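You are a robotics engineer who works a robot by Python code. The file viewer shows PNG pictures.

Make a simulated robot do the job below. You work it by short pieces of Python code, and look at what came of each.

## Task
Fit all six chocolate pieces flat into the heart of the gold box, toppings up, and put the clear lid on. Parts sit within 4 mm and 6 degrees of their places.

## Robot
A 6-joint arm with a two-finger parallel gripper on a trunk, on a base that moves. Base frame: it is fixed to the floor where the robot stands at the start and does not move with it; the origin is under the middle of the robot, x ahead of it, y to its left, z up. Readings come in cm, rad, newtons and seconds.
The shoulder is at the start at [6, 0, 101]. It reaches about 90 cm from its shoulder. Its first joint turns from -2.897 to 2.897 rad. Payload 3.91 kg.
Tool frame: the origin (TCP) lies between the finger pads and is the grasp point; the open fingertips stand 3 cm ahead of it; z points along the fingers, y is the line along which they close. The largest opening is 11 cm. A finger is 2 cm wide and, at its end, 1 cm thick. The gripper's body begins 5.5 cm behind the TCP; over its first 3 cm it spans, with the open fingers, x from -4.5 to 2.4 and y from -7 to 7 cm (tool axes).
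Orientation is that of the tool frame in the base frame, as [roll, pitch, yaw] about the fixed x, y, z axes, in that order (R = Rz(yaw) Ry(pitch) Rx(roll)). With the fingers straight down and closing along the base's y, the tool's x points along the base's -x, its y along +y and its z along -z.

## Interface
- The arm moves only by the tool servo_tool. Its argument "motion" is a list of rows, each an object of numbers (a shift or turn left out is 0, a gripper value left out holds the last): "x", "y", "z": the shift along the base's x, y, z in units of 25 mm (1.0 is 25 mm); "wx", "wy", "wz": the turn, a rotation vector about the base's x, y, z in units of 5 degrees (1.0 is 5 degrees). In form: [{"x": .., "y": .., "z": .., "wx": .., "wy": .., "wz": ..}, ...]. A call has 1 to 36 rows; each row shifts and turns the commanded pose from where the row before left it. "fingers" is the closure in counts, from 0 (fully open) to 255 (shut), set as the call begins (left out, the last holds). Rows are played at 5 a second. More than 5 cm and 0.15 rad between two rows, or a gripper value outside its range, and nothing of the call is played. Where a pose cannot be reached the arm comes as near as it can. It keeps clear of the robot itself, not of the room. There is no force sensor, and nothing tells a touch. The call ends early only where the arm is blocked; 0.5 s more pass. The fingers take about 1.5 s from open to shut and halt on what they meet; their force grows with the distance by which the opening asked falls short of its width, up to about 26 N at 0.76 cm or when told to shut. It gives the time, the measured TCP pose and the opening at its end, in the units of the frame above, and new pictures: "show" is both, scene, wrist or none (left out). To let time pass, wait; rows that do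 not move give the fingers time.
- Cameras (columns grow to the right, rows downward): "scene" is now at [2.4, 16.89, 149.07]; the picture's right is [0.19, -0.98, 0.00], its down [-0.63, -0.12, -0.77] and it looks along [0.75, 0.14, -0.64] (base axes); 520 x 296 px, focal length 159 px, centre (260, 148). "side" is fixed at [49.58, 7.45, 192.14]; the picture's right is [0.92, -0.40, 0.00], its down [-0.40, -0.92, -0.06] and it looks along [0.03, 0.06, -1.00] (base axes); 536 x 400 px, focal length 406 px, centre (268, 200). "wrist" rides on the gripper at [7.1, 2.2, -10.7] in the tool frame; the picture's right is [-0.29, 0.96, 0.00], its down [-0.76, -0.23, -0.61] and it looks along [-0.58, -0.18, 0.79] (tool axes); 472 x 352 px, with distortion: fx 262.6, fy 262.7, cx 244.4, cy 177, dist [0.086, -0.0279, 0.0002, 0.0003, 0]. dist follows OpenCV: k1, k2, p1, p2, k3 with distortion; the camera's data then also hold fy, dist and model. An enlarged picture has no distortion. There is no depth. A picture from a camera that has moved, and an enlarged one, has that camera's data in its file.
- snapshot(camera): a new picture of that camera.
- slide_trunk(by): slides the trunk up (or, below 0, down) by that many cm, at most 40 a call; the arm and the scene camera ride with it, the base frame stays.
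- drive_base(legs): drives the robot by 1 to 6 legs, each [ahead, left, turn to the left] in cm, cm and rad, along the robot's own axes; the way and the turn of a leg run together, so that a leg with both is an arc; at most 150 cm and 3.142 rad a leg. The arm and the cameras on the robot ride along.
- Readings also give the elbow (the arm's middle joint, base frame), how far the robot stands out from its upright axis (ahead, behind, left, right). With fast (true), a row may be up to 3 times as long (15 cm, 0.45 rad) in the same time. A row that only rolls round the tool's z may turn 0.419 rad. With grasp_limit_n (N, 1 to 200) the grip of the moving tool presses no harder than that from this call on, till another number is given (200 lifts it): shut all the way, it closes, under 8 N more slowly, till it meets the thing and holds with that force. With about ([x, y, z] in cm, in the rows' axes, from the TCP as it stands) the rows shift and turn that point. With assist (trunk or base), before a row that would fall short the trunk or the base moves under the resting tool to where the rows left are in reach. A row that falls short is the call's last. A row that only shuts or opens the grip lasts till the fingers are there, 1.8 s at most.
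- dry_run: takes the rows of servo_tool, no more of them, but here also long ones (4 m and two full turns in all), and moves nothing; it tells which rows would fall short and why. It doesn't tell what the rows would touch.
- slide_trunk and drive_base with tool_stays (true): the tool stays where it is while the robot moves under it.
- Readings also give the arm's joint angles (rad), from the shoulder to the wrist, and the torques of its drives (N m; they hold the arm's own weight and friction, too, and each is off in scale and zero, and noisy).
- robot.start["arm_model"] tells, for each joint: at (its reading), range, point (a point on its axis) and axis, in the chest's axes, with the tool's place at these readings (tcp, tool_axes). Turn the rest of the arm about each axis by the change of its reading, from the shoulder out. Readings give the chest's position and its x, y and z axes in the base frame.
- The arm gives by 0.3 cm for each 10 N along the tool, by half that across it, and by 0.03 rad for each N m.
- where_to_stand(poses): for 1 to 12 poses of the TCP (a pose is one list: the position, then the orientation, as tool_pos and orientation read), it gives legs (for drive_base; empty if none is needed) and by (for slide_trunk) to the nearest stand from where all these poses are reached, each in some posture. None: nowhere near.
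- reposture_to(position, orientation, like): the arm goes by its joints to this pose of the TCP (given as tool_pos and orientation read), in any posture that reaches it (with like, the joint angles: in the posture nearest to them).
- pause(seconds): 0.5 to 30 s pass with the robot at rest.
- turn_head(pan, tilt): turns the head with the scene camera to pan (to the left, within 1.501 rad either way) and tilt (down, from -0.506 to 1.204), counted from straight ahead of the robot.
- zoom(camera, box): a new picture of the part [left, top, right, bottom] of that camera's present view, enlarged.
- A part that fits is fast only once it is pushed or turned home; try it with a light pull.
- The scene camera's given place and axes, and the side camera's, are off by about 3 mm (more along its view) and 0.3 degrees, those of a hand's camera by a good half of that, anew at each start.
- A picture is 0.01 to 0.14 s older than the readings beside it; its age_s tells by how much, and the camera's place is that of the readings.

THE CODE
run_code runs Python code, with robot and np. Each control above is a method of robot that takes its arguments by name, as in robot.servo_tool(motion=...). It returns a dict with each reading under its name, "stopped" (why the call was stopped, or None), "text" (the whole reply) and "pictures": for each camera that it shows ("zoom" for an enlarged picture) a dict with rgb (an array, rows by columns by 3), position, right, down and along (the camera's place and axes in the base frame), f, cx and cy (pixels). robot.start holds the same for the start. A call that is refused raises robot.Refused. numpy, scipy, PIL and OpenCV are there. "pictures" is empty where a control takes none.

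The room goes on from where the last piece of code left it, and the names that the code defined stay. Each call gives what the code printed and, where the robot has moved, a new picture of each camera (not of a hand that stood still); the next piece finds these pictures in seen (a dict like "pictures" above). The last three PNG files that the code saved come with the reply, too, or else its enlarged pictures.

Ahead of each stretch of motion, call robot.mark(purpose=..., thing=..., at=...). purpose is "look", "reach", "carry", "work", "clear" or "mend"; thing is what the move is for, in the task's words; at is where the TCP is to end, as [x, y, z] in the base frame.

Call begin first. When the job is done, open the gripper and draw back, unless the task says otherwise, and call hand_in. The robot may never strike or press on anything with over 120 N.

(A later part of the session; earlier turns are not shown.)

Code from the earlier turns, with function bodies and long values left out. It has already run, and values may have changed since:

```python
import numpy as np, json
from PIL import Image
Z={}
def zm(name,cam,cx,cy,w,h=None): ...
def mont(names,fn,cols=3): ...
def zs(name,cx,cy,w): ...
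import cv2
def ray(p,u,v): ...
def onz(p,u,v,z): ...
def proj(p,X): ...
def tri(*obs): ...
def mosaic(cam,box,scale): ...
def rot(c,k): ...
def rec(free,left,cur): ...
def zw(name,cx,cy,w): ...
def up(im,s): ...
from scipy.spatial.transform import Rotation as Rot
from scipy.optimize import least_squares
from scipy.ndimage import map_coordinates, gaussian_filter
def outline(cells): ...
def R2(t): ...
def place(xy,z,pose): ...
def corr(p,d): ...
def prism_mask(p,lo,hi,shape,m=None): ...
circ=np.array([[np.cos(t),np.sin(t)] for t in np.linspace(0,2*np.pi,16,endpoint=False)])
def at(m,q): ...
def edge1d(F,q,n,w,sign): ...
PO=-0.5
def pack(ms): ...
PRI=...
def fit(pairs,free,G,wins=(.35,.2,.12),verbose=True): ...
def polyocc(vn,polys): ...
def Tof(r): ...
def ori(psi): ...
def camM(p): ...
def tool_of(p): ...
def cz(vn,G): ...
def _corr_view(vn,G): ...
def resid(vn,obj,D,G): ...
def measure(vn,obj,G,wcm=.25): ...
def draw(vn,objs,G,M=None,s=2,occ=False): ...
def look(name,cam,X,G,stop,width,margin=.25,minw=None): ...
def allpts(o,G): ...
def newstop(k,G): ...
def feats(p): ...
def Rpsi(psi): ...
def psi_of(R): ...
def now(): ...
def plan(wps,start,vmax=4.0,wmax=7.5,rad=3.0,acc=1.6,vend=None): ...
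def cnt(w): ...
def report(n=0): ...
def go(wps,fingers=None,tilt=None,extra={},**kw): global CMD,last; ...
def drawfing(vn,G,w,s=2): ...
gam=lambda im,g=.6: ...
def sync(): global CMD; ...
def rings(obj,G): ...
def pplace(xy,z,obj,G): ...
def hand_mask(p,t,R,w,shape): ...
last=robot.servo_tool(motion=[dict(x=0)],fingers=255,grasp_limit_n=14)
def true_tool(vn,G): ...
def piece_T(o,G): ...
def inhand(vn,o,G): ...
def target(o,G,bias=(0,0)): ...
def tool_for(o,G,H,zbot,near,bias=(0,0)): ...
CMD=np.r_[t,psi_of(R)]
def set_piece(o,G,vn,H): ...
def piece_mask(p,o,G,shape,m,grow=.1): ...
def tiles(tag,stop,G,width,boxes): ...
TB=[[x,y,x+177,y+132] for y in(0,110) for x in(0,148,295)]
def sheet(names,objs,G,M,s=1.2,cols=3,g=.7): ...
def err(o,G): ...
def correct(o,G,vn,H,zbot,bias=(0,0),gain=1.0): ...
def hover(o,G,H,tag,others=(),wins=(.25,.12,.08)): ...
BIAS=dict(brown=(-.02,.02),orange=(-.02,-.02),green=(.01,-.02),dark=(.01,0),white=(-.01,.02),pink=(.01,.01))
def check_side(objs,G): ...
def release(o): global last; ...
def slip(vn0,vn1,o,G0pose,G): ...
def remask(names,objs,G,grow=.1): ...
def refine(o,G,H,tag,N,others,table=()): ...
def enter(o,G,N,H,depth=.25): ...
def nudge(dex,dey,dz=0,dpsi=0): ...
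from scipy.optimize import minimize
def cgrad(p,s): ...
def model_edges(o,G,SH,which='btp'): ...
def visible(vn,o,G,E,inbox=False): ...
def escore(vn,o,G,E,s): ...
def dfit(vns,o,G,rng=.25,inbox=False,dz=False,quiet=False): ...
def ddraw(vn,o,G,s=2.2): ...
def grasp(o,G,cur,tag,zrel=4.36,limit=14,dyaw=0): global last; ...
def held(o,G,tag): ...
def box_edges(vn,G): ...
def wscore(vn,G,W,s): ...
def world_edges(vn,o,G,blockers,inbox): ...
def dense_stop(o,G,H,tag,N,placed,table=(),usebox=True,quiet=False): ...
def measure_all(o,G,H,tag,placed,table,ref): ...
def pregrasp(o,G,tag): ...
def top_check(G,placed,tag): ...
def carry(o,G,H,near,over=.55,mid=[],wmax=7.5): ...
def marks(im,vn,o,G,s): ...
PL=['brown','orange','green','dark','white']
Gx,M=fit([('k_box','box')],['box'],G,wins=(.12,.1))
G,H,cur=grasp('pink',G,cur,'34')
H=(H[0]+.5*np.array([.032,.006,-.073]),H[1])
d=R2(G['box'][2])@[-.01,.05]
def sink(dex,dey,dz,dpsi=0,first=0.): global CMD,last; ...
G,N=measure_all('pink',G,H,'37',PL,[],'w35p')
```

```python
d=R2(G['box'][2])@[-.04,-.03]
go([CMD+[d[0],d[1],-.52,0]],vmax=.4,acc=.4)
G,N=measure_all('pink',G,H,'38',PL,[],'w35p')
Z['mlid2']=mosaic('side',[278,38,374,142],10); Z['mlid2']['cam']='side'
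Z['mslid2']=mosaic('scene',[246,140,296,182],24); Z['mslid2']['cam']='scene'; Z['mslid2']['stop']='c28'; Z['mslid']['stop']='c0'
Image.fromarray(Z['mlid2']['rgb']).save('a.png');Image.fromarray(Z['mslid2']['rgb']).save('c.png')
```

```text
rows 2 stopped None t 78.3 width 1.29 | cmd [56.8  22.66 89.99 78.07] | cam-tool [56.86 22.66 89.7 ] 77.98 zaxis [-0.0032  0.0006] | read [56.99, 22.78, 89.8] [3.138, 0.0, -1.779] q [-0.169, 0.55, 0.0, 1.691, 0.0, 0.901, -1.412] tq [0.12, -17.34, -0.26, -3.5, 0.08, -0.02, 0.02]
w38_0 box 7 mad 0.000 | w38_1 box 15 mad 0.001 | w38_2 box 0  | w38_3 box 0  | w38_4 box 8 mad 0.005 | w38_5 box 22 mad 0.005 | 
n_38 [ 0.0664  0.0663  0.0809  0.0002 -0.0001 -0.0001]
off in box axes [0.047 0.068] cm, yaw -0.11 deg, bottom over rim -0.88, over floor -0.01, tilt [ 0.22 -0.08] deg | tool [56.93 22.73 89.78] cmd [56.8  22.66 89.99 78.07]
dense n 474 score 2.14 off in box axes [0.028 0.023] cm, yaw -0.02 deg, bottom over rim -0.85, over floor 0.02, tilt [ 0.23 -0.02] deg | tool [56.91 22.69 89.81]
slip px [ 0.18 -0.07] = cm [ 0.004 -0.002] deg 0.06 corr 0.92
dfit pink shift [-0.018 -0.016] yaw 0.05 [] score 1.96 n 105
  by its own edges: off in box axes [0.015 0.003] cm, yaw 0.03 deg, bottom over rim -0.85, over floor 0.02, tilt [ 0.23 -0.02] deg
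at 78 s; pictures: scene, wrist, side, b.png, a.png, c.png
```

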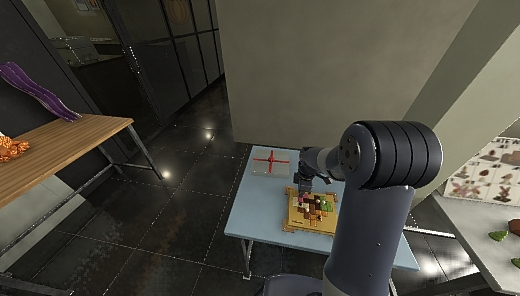

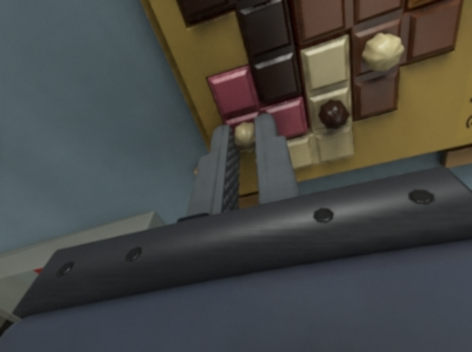

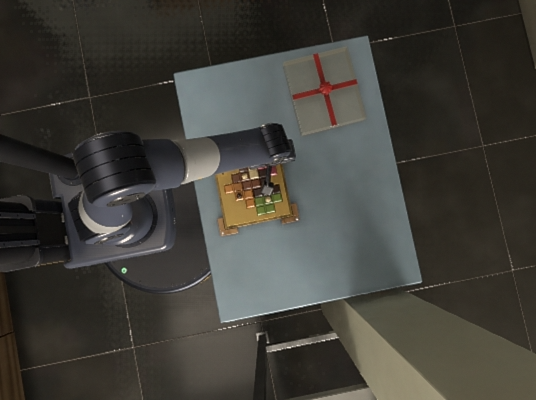

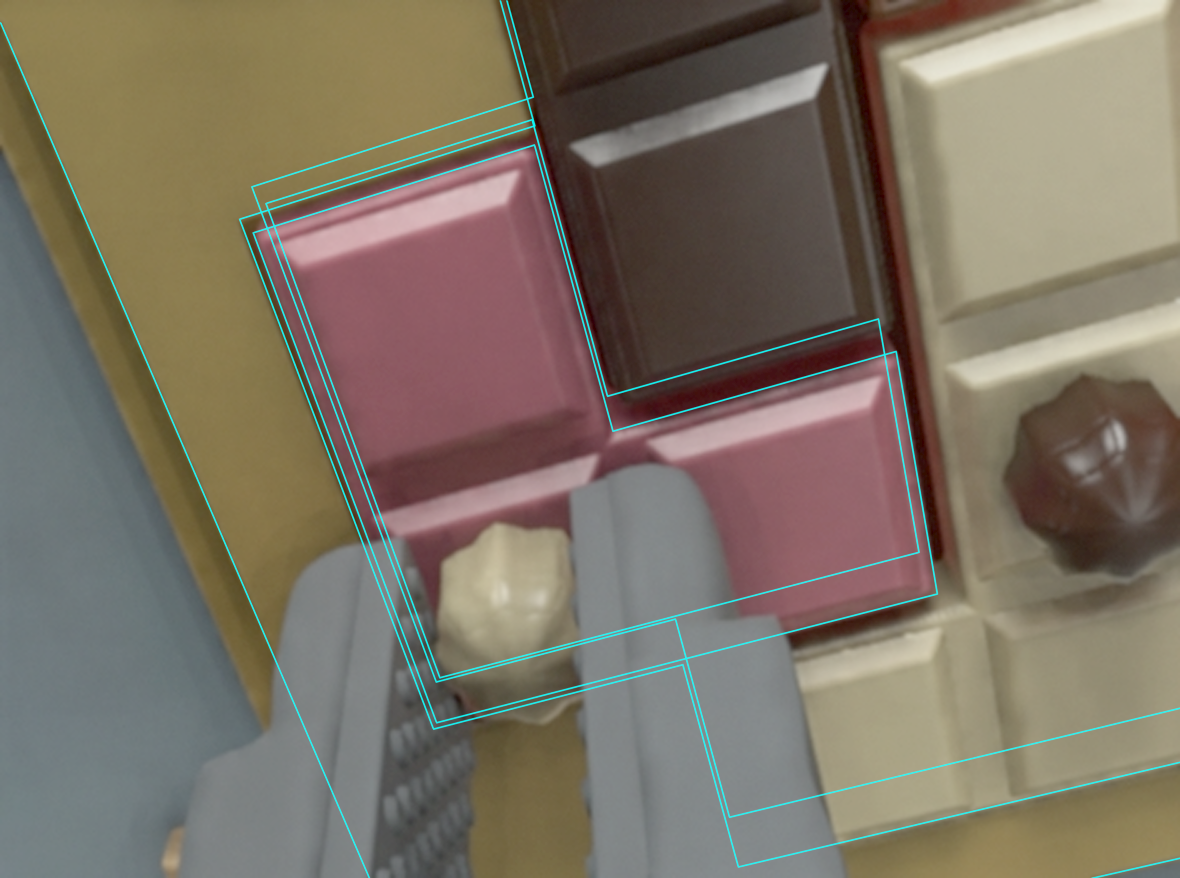

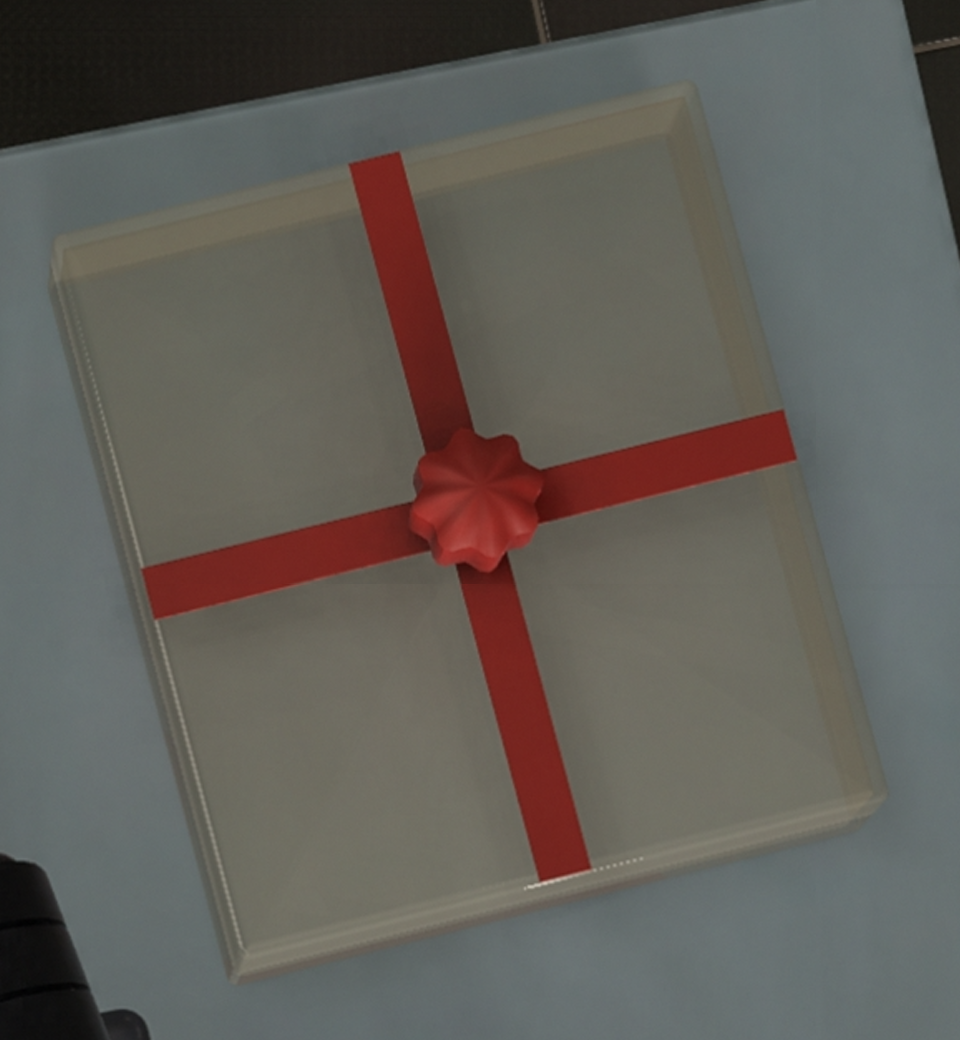

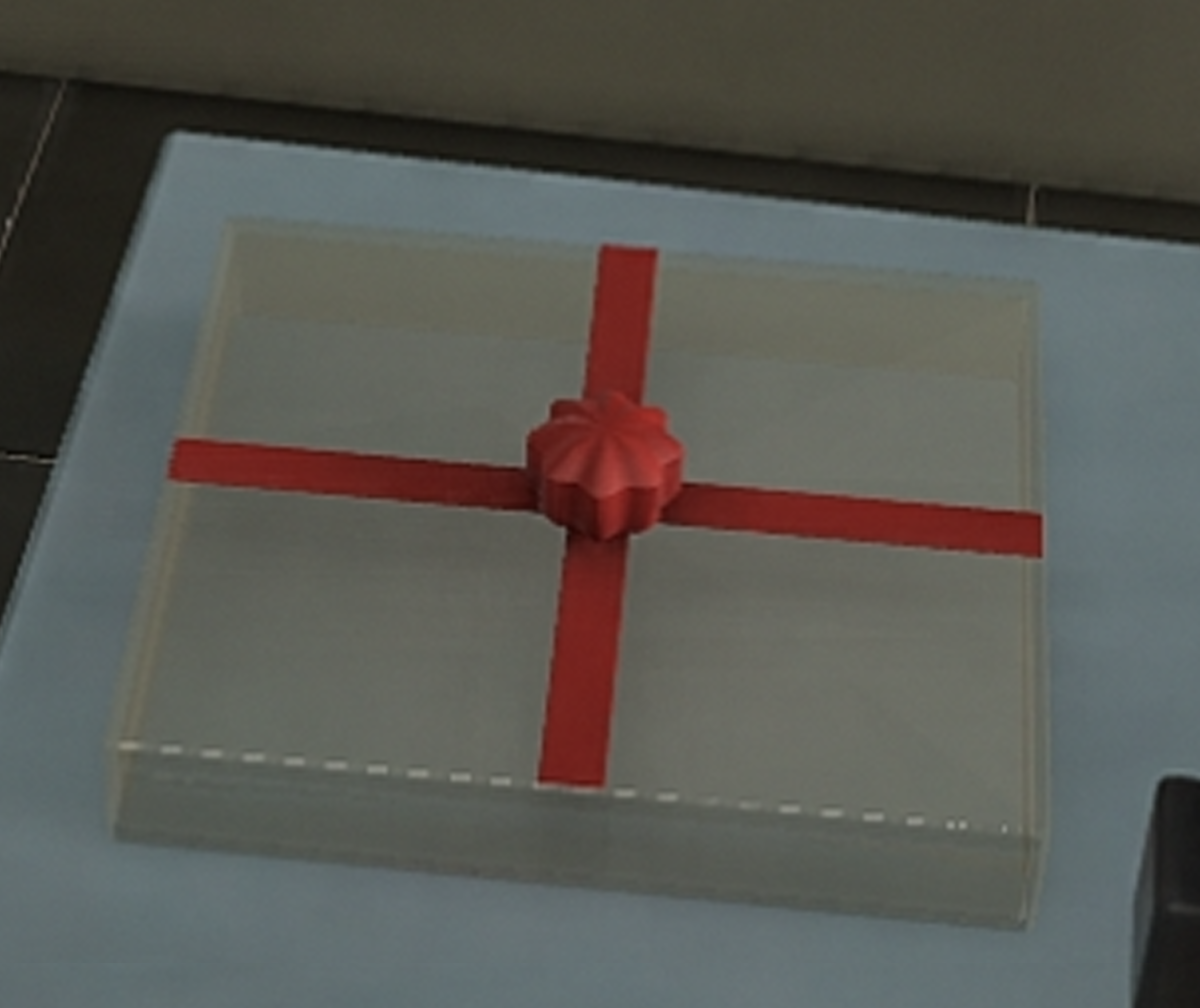

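```python
G['lid']=np.array([77.5,34.25,np.radians(-9.6)]); G['lh']=np.array([3.3]); G['lr']=np.array([.66,8.6,9.8]); G['lo']=np.array([8.75,9.95]); G['lid_z']=np.zeros(3)
def lid_edges(G):
    w,a,b=G['lr']; h=G['lh'][0]; E=[]
    for s in(1,-1):
        for u in(1,-1):
            E.append(([u*2.0,s*w,h],[u*(a-.3),s*w,h],[0,s,0],'rib')); E.append(([s*w,u*2.0,h],[s*w,u*(b-.3),h],[s,0,0],'rib'))
        E.append(([s*a,-w+.2,h],[s*a,w-.2,h],[s,0,0],'end')); E.append(([-w+.2,s*b,h],[w-.2,s*b,h],[0,s,0],'end'))
        A_,B_=G['lo']
        for z,k in((0,'bot'),(h,'top')):
            E.append(([s*A_,-B_+.6,z],[s*A_,B_-.6,z],[s,0,0],k)); E.append(([-A_+.6,s*B_,z],[A_-.6,s*B_,z],[0,s,0],k))
    return E
def lid_w(G,X):
    pos,Q=piece_T('lid',G); return np.atleast_2d(X)@Q.T+pos
def lid_measure(vn,G,wcm,kinds):
    p=cz(vn,G); im=Z[vn]['rgb'].astype(float); out=[]
    F=dict(r=gaussian_filter(im[...,0]-im[...,1],1.),b=gaussian_filter(im[...,2]-im[...,0],1.2))
    occ=Z[vn].get('occ0',Z[vn].get('occ',np.zeros(im.shape[:2],np.uint8))).copy()
    c0=np.c_[circ*1.9,np.full(16,G['lh'][0])]; prism_mask(p,lid_w(G,c0),lid_w(G,c0+[0,0,2.3]),im.shape,occ)
    Q=piece_T('lid',G)[1]
    for i,(a,b,n,k) in enumerate(lid_edges(G)):
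        if k not in kinds: continue
        a,b=lid_w(G,[a,b]); n=Q@n; L=np.linalg.norm(b-a); v=p['position']-(a+b)/2; nv=n@v/np.linalg.norm(v)
        if (k=='bot' and nv<.05) or (k=='top' and nv>-.05): continue
        for t in np.linspace(0,1,max(4,int(L/.4))):
            X=a+(b-a)*t
            if (X-p['position'])@p['along']<3: continue
            q,q2,q3=proj(p,[X,X+(b-a)/L*.1,X+n*.1]); e=(q2-q)/np.linalg.norm(q2-q); nn=np.array([e[1],-e[0]]); nn*=np.sign(nn@(q3-q))
            sc=p['f']/((X-p['position'])@p['along']); w=max(2.5,wcm*sc)
            if any(at(occ,q+j*w*nn) for j in(-1.3,0,1.3)): continue
            r=edge1d(F['r'],q+PO,nn,w,-1) if k in('rib','end') else edge1d(F['b'],q+PO,nn,w,1)
            if r is not None: out.append((i,t,*(q+r[0]*nn),*nn,sc))
    return np.array(out).reshape(-1,7)
def lid_fit(vns,free,G,wins=(.4,.2,.12),kinds=('rib','end','bot','top'),zsig=None):
    G={k:v.copy() for k,v in G.items()}; e0=G['lid_z'].copy()
    for wcm in wins:
        Ms={v:lid_measure(v,G,wcm,kinds) for v in vns}
        def un(x):
            Hh=dict(G);k=0
            for n in free: Hh[n]=x[k:k+len(G[n])]; k+=len(G[n])
            return Hh
        def res(v,Hh):
            A=Ms[v]; E=lid_edges(Hh); a=np.array([e[0] for e in E],float); b=np.array([e[1] for e in E],float); i=A[:,0].astype(int)
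            X=lid_w(Hh,a[i]+(b[i]-a[i])*A[:,1:2]); return ((proj(cz(v,Hh),X)-A[:,2:4])*A[:,4:6]).sum(1)/A[:,6]
        def fun(x):
            Hh=un(x); r=[res(v,Hh)/.035 for v in vns if len(Ms[v])]
            r=[np.sign(a)*np.sqrt(np.log1p(a*a))*.6 for a in r]+[Hh[n]/PRI[n] for n in free if n in PRI]
            if 'lid_z' in free: r.append((Hh['lid_z']-e0)/(zsig if zsig is not None else [.1,.01,.01]))
            return np.concatenate(r)
        G=un(least_squares(fun,np.concatenate([G[n] for n in free]),x_scale='jac').x)
    print([(v,len(Ms[v]),round(float(np.median(np.abs(res(v,G)))),3)) for v in vns if len(Ms[v])])
    for n in free: print(n,np.round([*G[n][:2],np.degrees(G[n][2])],3) if n=='lid' else G[n].round(3))
    return G,Ms
def lid_draw(vn,G,Ms=None,s=1,box=False):
    im=gam(up(Z[vn]['rgb'],s),.75).copy(); p=cz(vn,G)
    for a,b,n,k in lid_edges(G):
        X=lid_w(G,np.linspace(a,b,30)); X=X[(X-p['position'])@p['along']>2]
        if len(X)>1: cv2.polylines(im,[np.round((proj(p,X)*s-.5)*8).astype(np.int32)],False,(0,255,255),1,cv2.LINE_AA,shift=3)
    if Ms and vn in Ms:
        for a in Ms[vn]: cv2.circle(im,tuple(np.round(a[2:4]*s-.5).astype(int)),2,(255,255,0),-1)
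    return im
G,Ms=lid_fit(['mlid2','mslid','mslid2'],['lid','lh','lr','lo'],G)
Image.fromarray(lid_draw('mlid2',G,Ms)).save('a.png');Image.fromarray(lid_draw('mslid2',G,Ms)).save('b.png')
S=cz('mbox',G)
for u,v in[(128,254),(797,124),(948,879),(271,1014)]:
    X=onz(S,u,v,G['zf'][0]); print('flange corner',(R2(-G['box'][2])@(X[:2]-G['box'][:2])).round(2))
print('knob',tri((cz('mlid2',G),478,488),(cz('mslid2',G),606,420)),tri((cz('mlid2',G),541,478),(cz('mslid2',G),620,393)))
```

```text
[('mlid2', 305, 0.017), ('mslid', 306, 0.012), ('mslid2', 308, 0.016)]
lid [77.546 34.27  -9.353]
lh [3.168]
lr [0.698 8.693 9.888]
lo [8.71 9.94]
flange corner [-9.03 10.33]
flange corner [ 9.12 10.26]
flange corner [  9.03 -10.25]
flange corner [ -9.14 -10.22]
knob (array([77.39883831, 34.25477708, 90.57109527]), [np.float64(0.08427647642320397), np.float64(0.08427647642318706)]) (array([79.09916893, 33.88637739, 89.89468899]), [np.float64(0.06458664868083928), np.float64(0.06458664868084418)])
at 78 s; pictures: a.png, b.png
```

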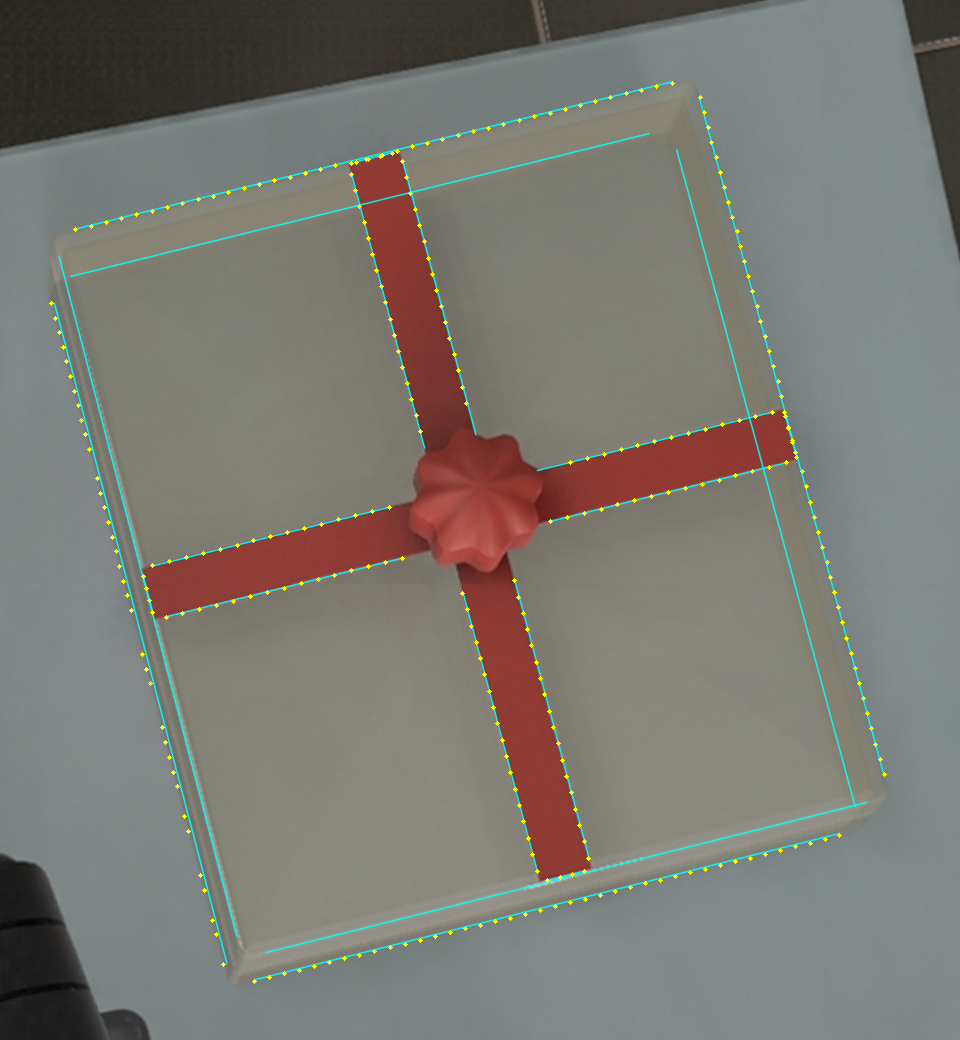

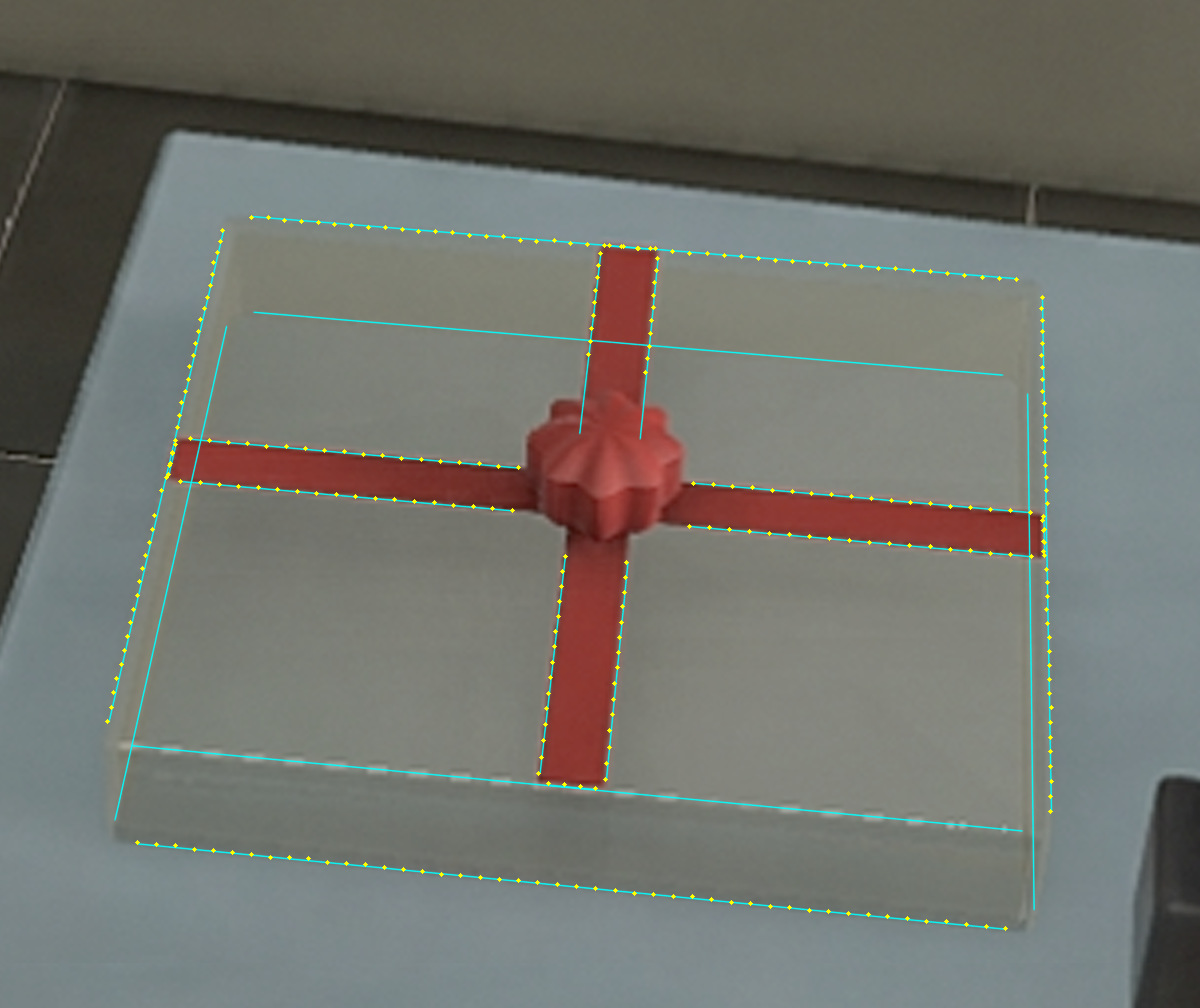

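```python
release('pink')
G['pink_z']=np.array([G['zf'][0]-G['z0'][0],0,0])
b=G['lid']; psi=np.degrees(b[2])+90
robot.mark(purpose='reach',thing='clear lid',at=[float(b[0]),float(b[1]),91.4])
go([[CMD[0],CMD[1],96.5,CMD[3]],[b[0]-.4,b[1]-.2,96.5,psi],[b[0]-.1,b[1],94.4,psi]],rad=3,fingers=cnt(4.8))
newstop('n_39',G); PRI['n_39']=np.array([.15,.15,.1,.0015,.0015,.003])
N=tiles('w39','n_39',G,last['width'],TB)
G,Ms=lid_fit(N,['n_39'],G,wins=(.4,.25,.12),kinds=('rib','end'))
t,R=true_tool(N[0],G); cur=np.r_[t,psi_of(R)]; print(cur,CMD)
ims=[lid_draw(n,G,Ms,1.2) for n in N]; Image.fromarray(np.vstack([np.hstack(ims[:3]),np.hstack(ims[3:])])).save('a.png')
newstop('c39',G); look('s39_box','scene',allpts('box',G),G,'c39',last['width']); Image.fromarray(gam(up(Z['s39_box']['rgb'],2),.8)).save('b.png')
p=zm('k_h','side',252,185,134); Image.fromarray(gam(up(p['rgb'],2),.8)).save('c.png')
```

```text
rows 0 stopped None t 79.0 width 2.79 | cmd [56.8  22.66 89.99 78.07] | cam-tool [56.9  22.65 89.7 ] 77.99 zaxis [-0.0037  0.    ] | read [57.03, 22.77, 89.8] [3.138, -0.002, -1.779] q [-0.169, 0.552, 0.0, 1.689, 0.0, 0.902, -1.412] tq [0.49, -17.67, -0.49, -3.6, 0.13, 0.14, -0.07]
rows 10 stopped None t 82.1 width 4.77 | cmd [77.45 34.27 94.4  80.65] | cam-tool [77.36 34.39 94.26] 80.67 zaxis [-0.0045 -0.0019] | read [77.32, 34.42, 94.28] [3.14, -0.002, -1.733] q [-0.375, 1.011, 0.0, 0.712, 0.0, 1.419, -1.253] tq [0.1, -27.9, -0.08, -5.04, 0.13, -0.04, -0.05]
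[('w39_0', 6, 0.004), ('w39_1', 44, 0.004), ('w39_2', 24, 0.006), ('w39_3', 22, 0.002), ('w39_4', 42, 0.006)]
n_39 [-0.002 -0.046 -0.002 -0.    -0.     0.   ]
[77.3567967  34.342588   94.25549706 80.68924469] [77.44624129 34.26974361 94.4        80.64672319]
at 82 s; pictures: scene, wrist, side, a.png, b.png, c.png
```

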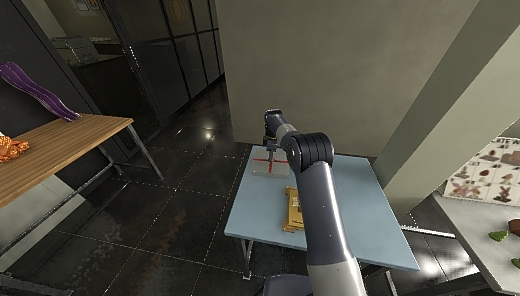

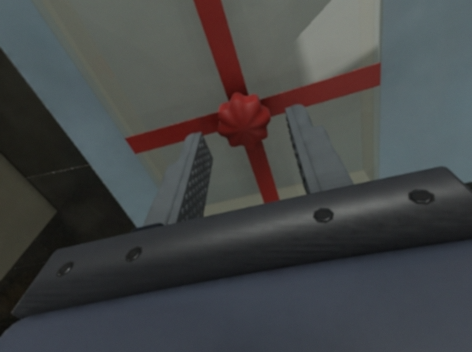

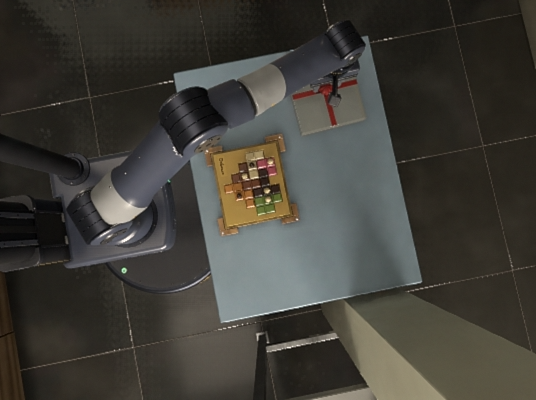

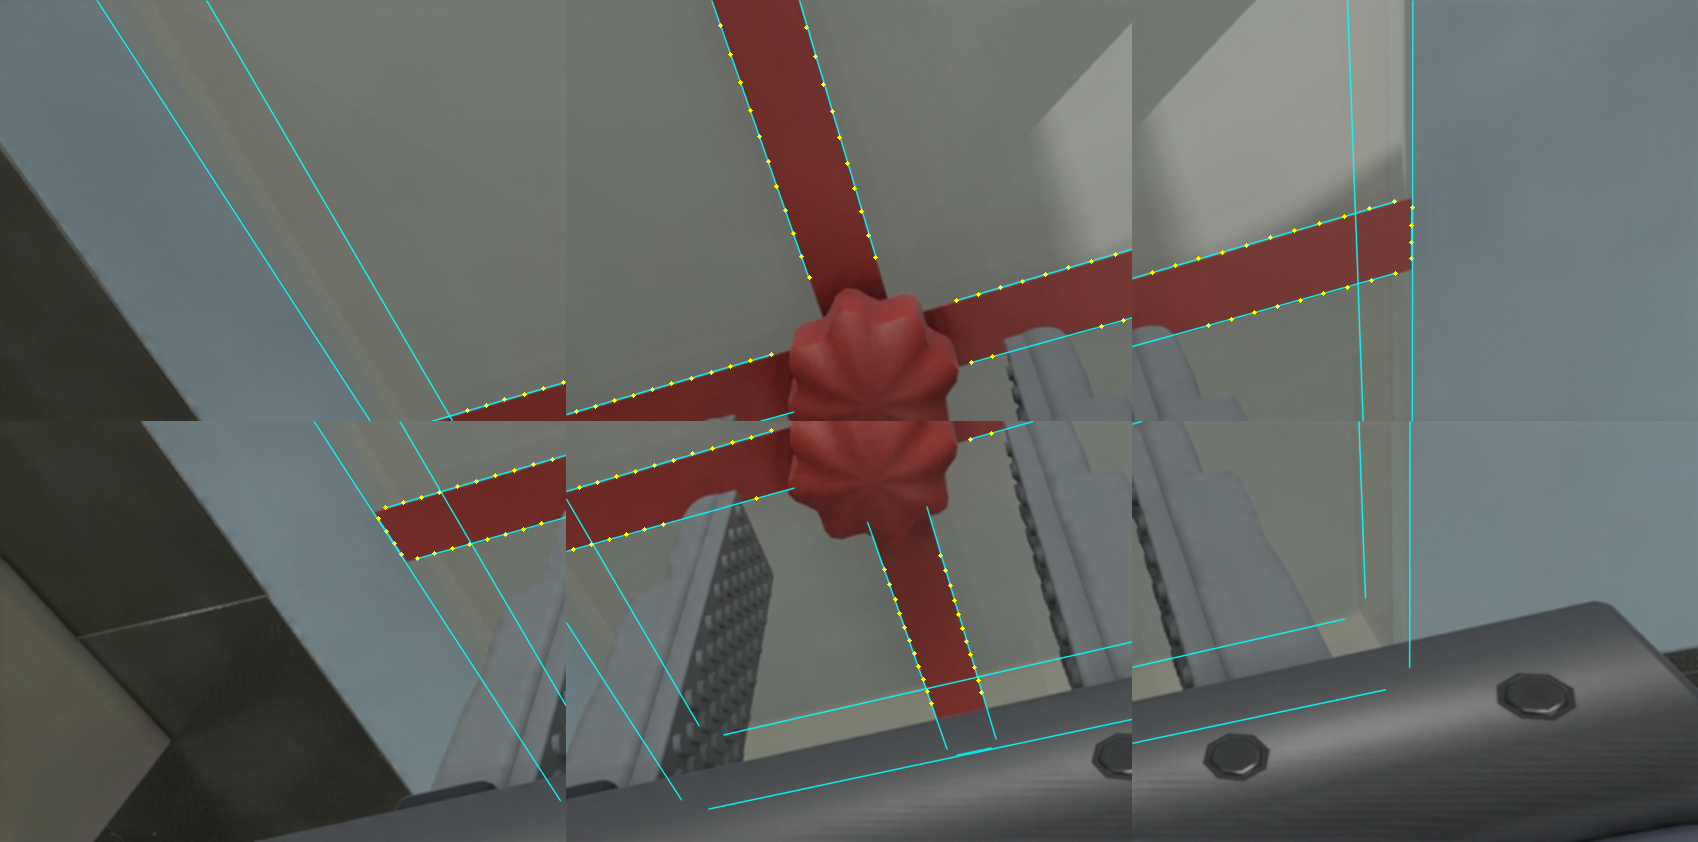

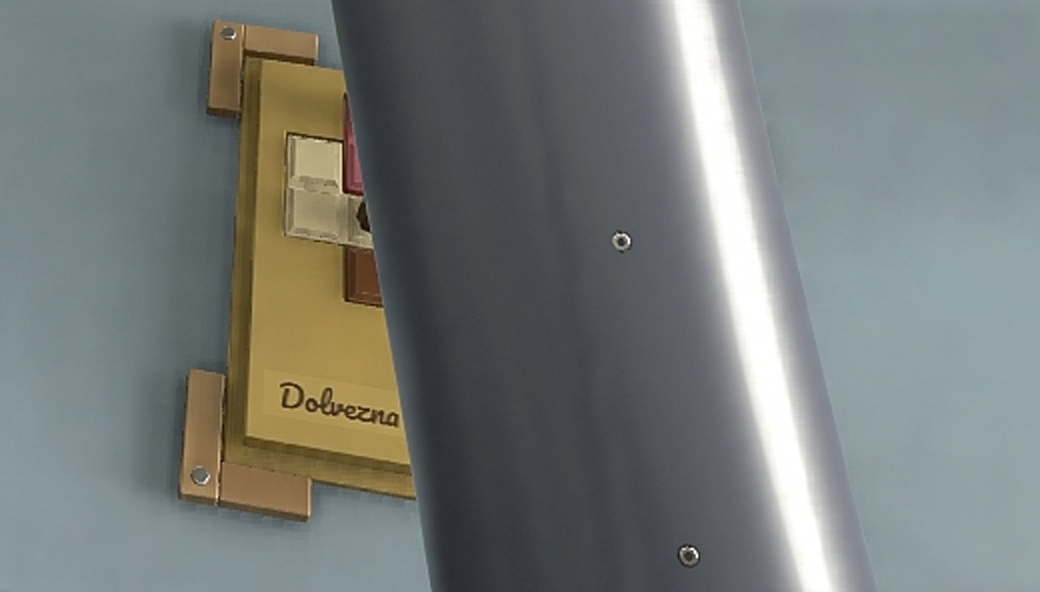

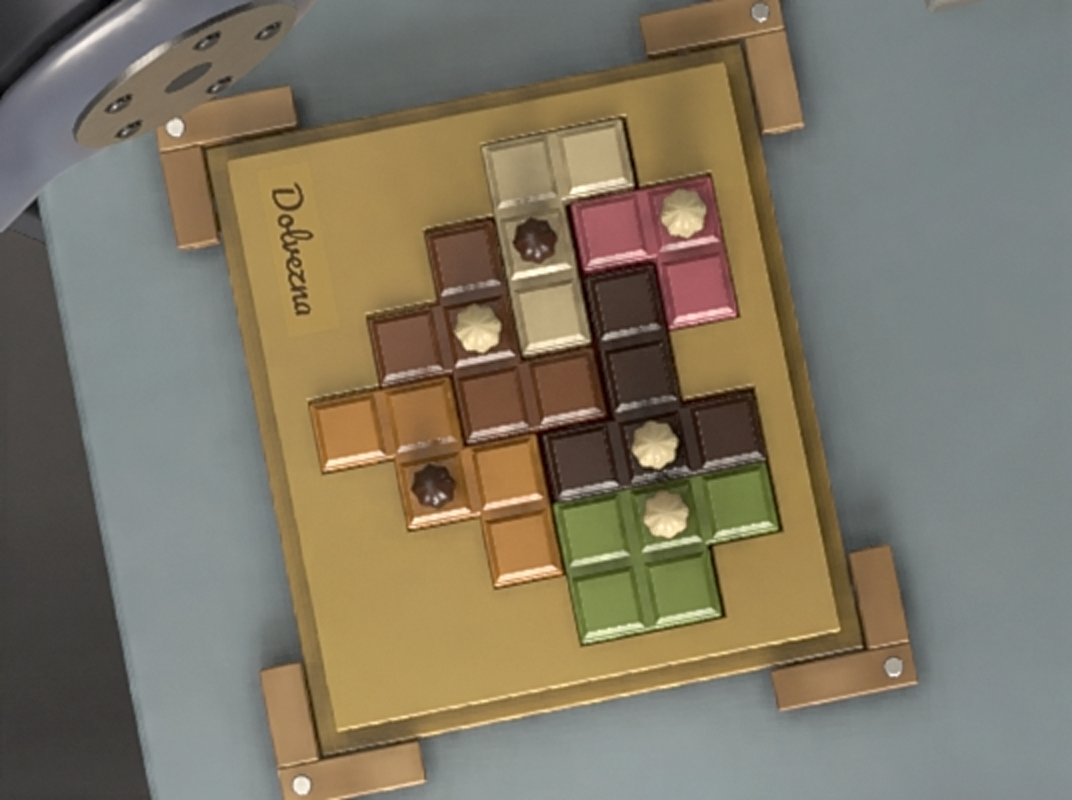

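```python
PL=['brown','orange','green','dark','white','pink']
p=zm('k_h','side',255,184,106); p['cam']='side'; p['stop']='k1'; p['occ']=np.zeros(p['rgb'].shape[:2],np.uint8)
remask(['k_h'],PL,G,grow=.05)
for o in PL:
    G=dfit(['k_h'],o,G,rng=.15,inbox=True,quiet=True); print(o,err(o,G)[:55])
b=G['lid']; want=np.array([b[0],b[1],G['z0'][0]+G['lh'][0]+3.35,np.degrees(b[2])+90]); want[:2]+=-(Rpsi(want[3])@[0,-.035,0])[:2]
go([CMD+want-cur],vmax=1.2,acc=.8)
last=robot.servo_tool(motion=[dict(x=0)],fingers=255,grasp_limit_n=24); report()
newstop('n_40',G)
N=tiles('w40','n_40',G,last['width'],TB); G['n_40'][:3]=(np.array(last['tool_pos'])-Z[N[0]]['tool'][0])/2
G,Ms=lid_fit(N,['lid'],G,wins=(.4,.25,.12),kinds=('rib','end'))
G,Ms=lid_fit(N,['lid','lid_z'],G,wins=(.1,),kinds=('rib','end'),zsig=[.1,.003,.003])
H=inhand('w40_0','lid',G); print(H[0].round(3),psi_of(true_tool(N[0],G)[1]))
ims=[lid_draw(n,G,Ms,1.2) for n in N]; Image.fromarray(np.vstack([np.hstack(ims[:3]),np.hstack(ims[3:])])).save('a.png')
```

```text
brown off in box axes [-0.114  0.047] cm, yaw 0.52 deg, botto
orange off in box axes [-0.14   0.056] cm, yaw -0.14 deg, bott
green off in box axes [-0.095  0.033] cm, yaw 0.04 deg, botto
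dark off in box axes [ 0.014 -0.083] cm, yaw 0.31 deg, botto
white off in box axes [-0.099  0.069] cm, yaw -0.14 deg, bott
pink off in box axes [0.05  0.007] cm, yaw 0.01 deg, bottom 
rows 4 stopped None t 83.2 width 4.77 | cmd [77.6  34.2  91.59 80.6 ] | cam-tool [77.67 34.15 91.47] 80.68 zaxis [-0.0052 -0.0012] | read [77.62, 34.35, 91.59] [3.14, -0.002, -1.733] q [-0.374, 1.047, 0.0, 0.726, 0.0, 1.368, -1.255] tq [0.7, -28.78, -0.3, -4.83, 0.11, -0.06, -0.05]
rows 0 stopped None t 84.0 width 3.06 | cmd [77.6  34.2  91.59 80.6 ] | cam-tool [77.61 34.18 91.48] 80.68 zaxis [-0.0061 -0.0023] | read [77.55, 34.35, 91.38] [3.137, -0.003, -1.734] q [-0.374, 1.047, 0.0, 0.728, -0.002, 1.368, -1.253] tq [1.12, -27.31, -0.16, -4.93, 0.11, 0.19, -0.05]
[('w40_1', 29, 0.008), ('w40_2', 28, 0.002), ('w40_3', 23, 0.004), ('w40_4', 19, 0.004), ('w40_5', 7, 0.001)]
lid [77.582 34.274 -9.375]
[('w40_1', 29, 0.005), ('w40_2', 28, 0.004), ('w40_3', 23, 0.002), ('w40_4', 20, 0.004), ('w40_5', 7, 0.003)]
lid [77.591 34.309 -9.345]
lid_z [-0.072  0.     0.001]
[-0.064 -0.041  6.578] 80.67742226678548
at 84 s; pictures: scene, wrist, side, a.png
```

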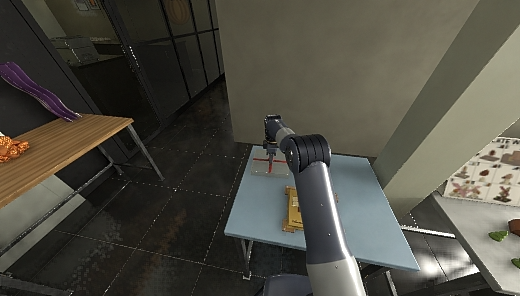

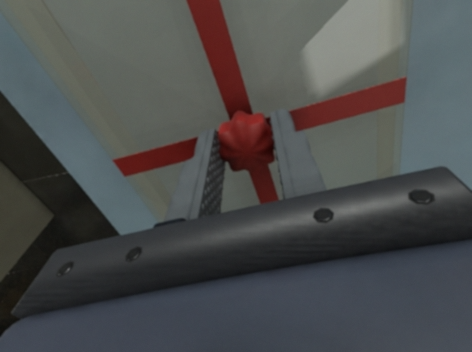

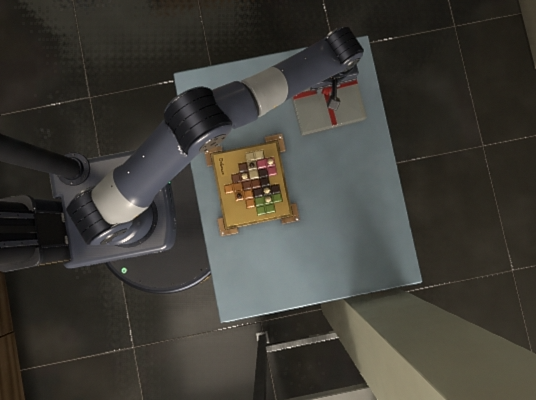

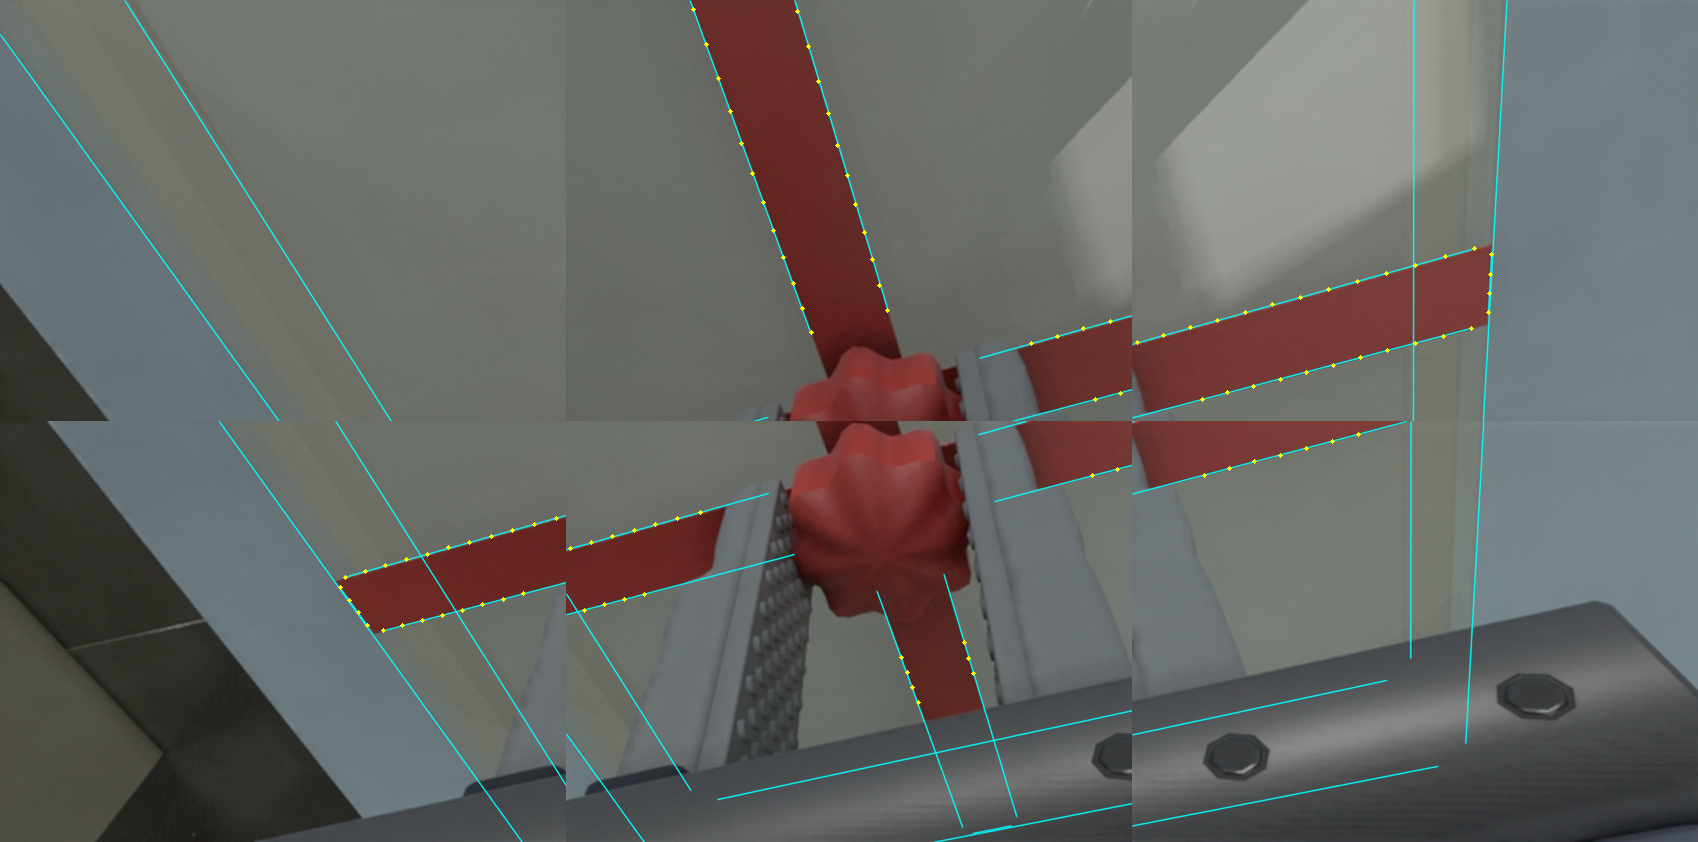

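```python
_target=target
def target(o,G,bias=(0,0)):
    if o!='lid': return _target(o,G,bias)
    xy=place(np.array(bias,float),0,G['box'])[0]; return np.array([xy[0],xy[1],G['box'][2]])
goal=tool_for('lid',G,H,G['zb'][0]+.6,78); print(goal)
robot.mark(purpose='carry',thing='clear lid',at=[float(goal[0]),float(goal[1]),float(goal[2]-1.45)])
goal=goal+[-.08,-.02,.1,0]
go([[CMD[0],CMD[1],97.5,CMD[3]],[goal[0],goal[1],97.5,goal[3]],goal],rad=3,vmax=3.2,acc=1.0)
def lid_stop(G,H,tag):
    st='n_'+tag; newstop(st,G); N=tiles('w'+tag,st,G,last['width'],TB)
    G[st][:3]=(np.array(last['tool_pos'])-Z[N[0]]['tool'][0])/2; set_piece('lid',G,N[0],H)
    G,Ms=lid_fit(N,['lid','lid_z'],G,wins=(.25,.1),kinds=('rib','end'),zsig=[.1,.01,.01])
    H2=inhand(N[0],'lid',G); print('lid in hand',H2[0].round(3),'turned',np.degrees(Rot.from_matrix(H[1].T@H2[1]).as_rotvec()).round(2))
    w,a,b=G['lr']; h=G['lh'][0]; Ws={}
    for n in N:
        m=Z[n]['occ0'].copy(); p=cz(n,G)
        for poly in([[-a,-w-.15],[a,-w-.15],[a,w+.15],[-a,w+.15]],[[-w-.15,-b],[w+.15,-b],[w+.15,b],[-w-.15,b]]):
            X=lid_w(G,np.c_[poly,[h]*4]); cv2.fillPoly(m,[np.round(np.clip(proj(p,X),-2e4,2e4)).astype(np.int32)],255)
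        c0=np.c_[circ*1.9,np.full(16,h)]; prism_mask(p,lid_w(G,c0),lid_w(G,c0+[0,0,2.3]),m.shape,m)
        for o in PL: prism_mask(p,pplace(circ*.9,1.1,o,G),pplace(circ*.85,2.3,o,G),m.shape,m)
        Z[n]['occ0']=m; Z[n]['occ']=m.copy()
        W1=np.vstack([world_edges(n,o,G,[],True) for o in PL])
        for o in PL: piece_mask(p,o,G,m.shape,Z[n]['occ'],-.05)
        Ws[n]=np.vstack([W1,box_edges(n,G)])
    sc=np.array([1,1,1,.02,.02,.05]); x0=G[st].copy(); pr=np.array([.08,.08,.07,.0015,.0015,.002])
    def f(x,s):
        G[st]=x0+x*sc; return -sum(wscore(n,G,W,s) for n,W in Ws.items())*.4+.5*(((G[st]-x0)/pr)**2).sum()
    gs=np.arange(-.2,.21,.05); x=min((np.array([a_,b_,0,0,0,0]) for a_ in gs for b_ in gs),key=lambda x:f(x,1.5))
    for s in(1.5,1.0): x=minimize(f,x,args=(s,),method='Powell',options=dict(direc=np.eye(6)*.02,xtol=.01,ftol=1e-5)).x
    f(x,1.); set_piece('lid',G,N[0],H2); n_=sum(map(len,Ws.values()))
    print('n',n_,'score %.2f'%(sum(wscore(k,G,W,1.) for k,W in Ws.items())/n_),err('lid',G),'tool',true_tool(N[0],G)[0].round(2),'cmd',CMD.round(2))
    ims=[]
    for k in N:
        im=lid_draw(k,G,None,1.2)
        if len(Ws[k]):
            for q in proj(cz(k,G),Ws[k][:,:3]): cv2.circle(im,tuple(np.round((q*1.2-.5)*8).astype(int)),8,(255,255,0),-1,cv2.LINE_AA,shift=3)
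        ims.append(im)
    Image.fromarray(np.vstack([np.hstack(ims[:3]),np.hstack(ims[3:])])).save('a.png')
    return G,N,H2
G,N,H=lid_stop(G,H,'41')
```

```text
[49.998288   19.22990638 93.31479924 77.83204707]
rows 15 stopped None t 88.1 width 3.06 | cmd [49.92 19.21 93.41 77.83] | cam-tool [49.98 19.26 93.32] 77.88 zaxis [-0.0058 -0.0037] | read [50.01, 19.35, 93.24] [3.139, -0.006, -1.784] q [-0.065, 0.342, 0.0, 1.873, -0.007, 0.929, -1.511] tq [-0.16, -12.93, -0.28, -4.14, 0.09, 0.05, 0.02]
[('w41_1', 29, 0.004), ('w41_2', 28, 0.004), ('w41_3', 23, 0.002), ('w41_4', 20, 0.005), ('w41_5', 7, 0.003)]
lid [ 50.007  19.342 -12.102]
lid_z [1.77  0.    0.002]
lid in hand [-0.07  -0.038  6.587] turned [0.08 0.11 0.04]
n 608 score 0.99 off in box axes [-0.073  0.132] cm, yaw -0.04 deg, bottom over rim 0.52, over floor 1.39, tilt [0.02 0.2 ] deg tool [49.97 19.38 93.25] cmd [49.92 19.21 93.41 77.83]
at 88 s; pictures: scene, wrist, side, a.png
```

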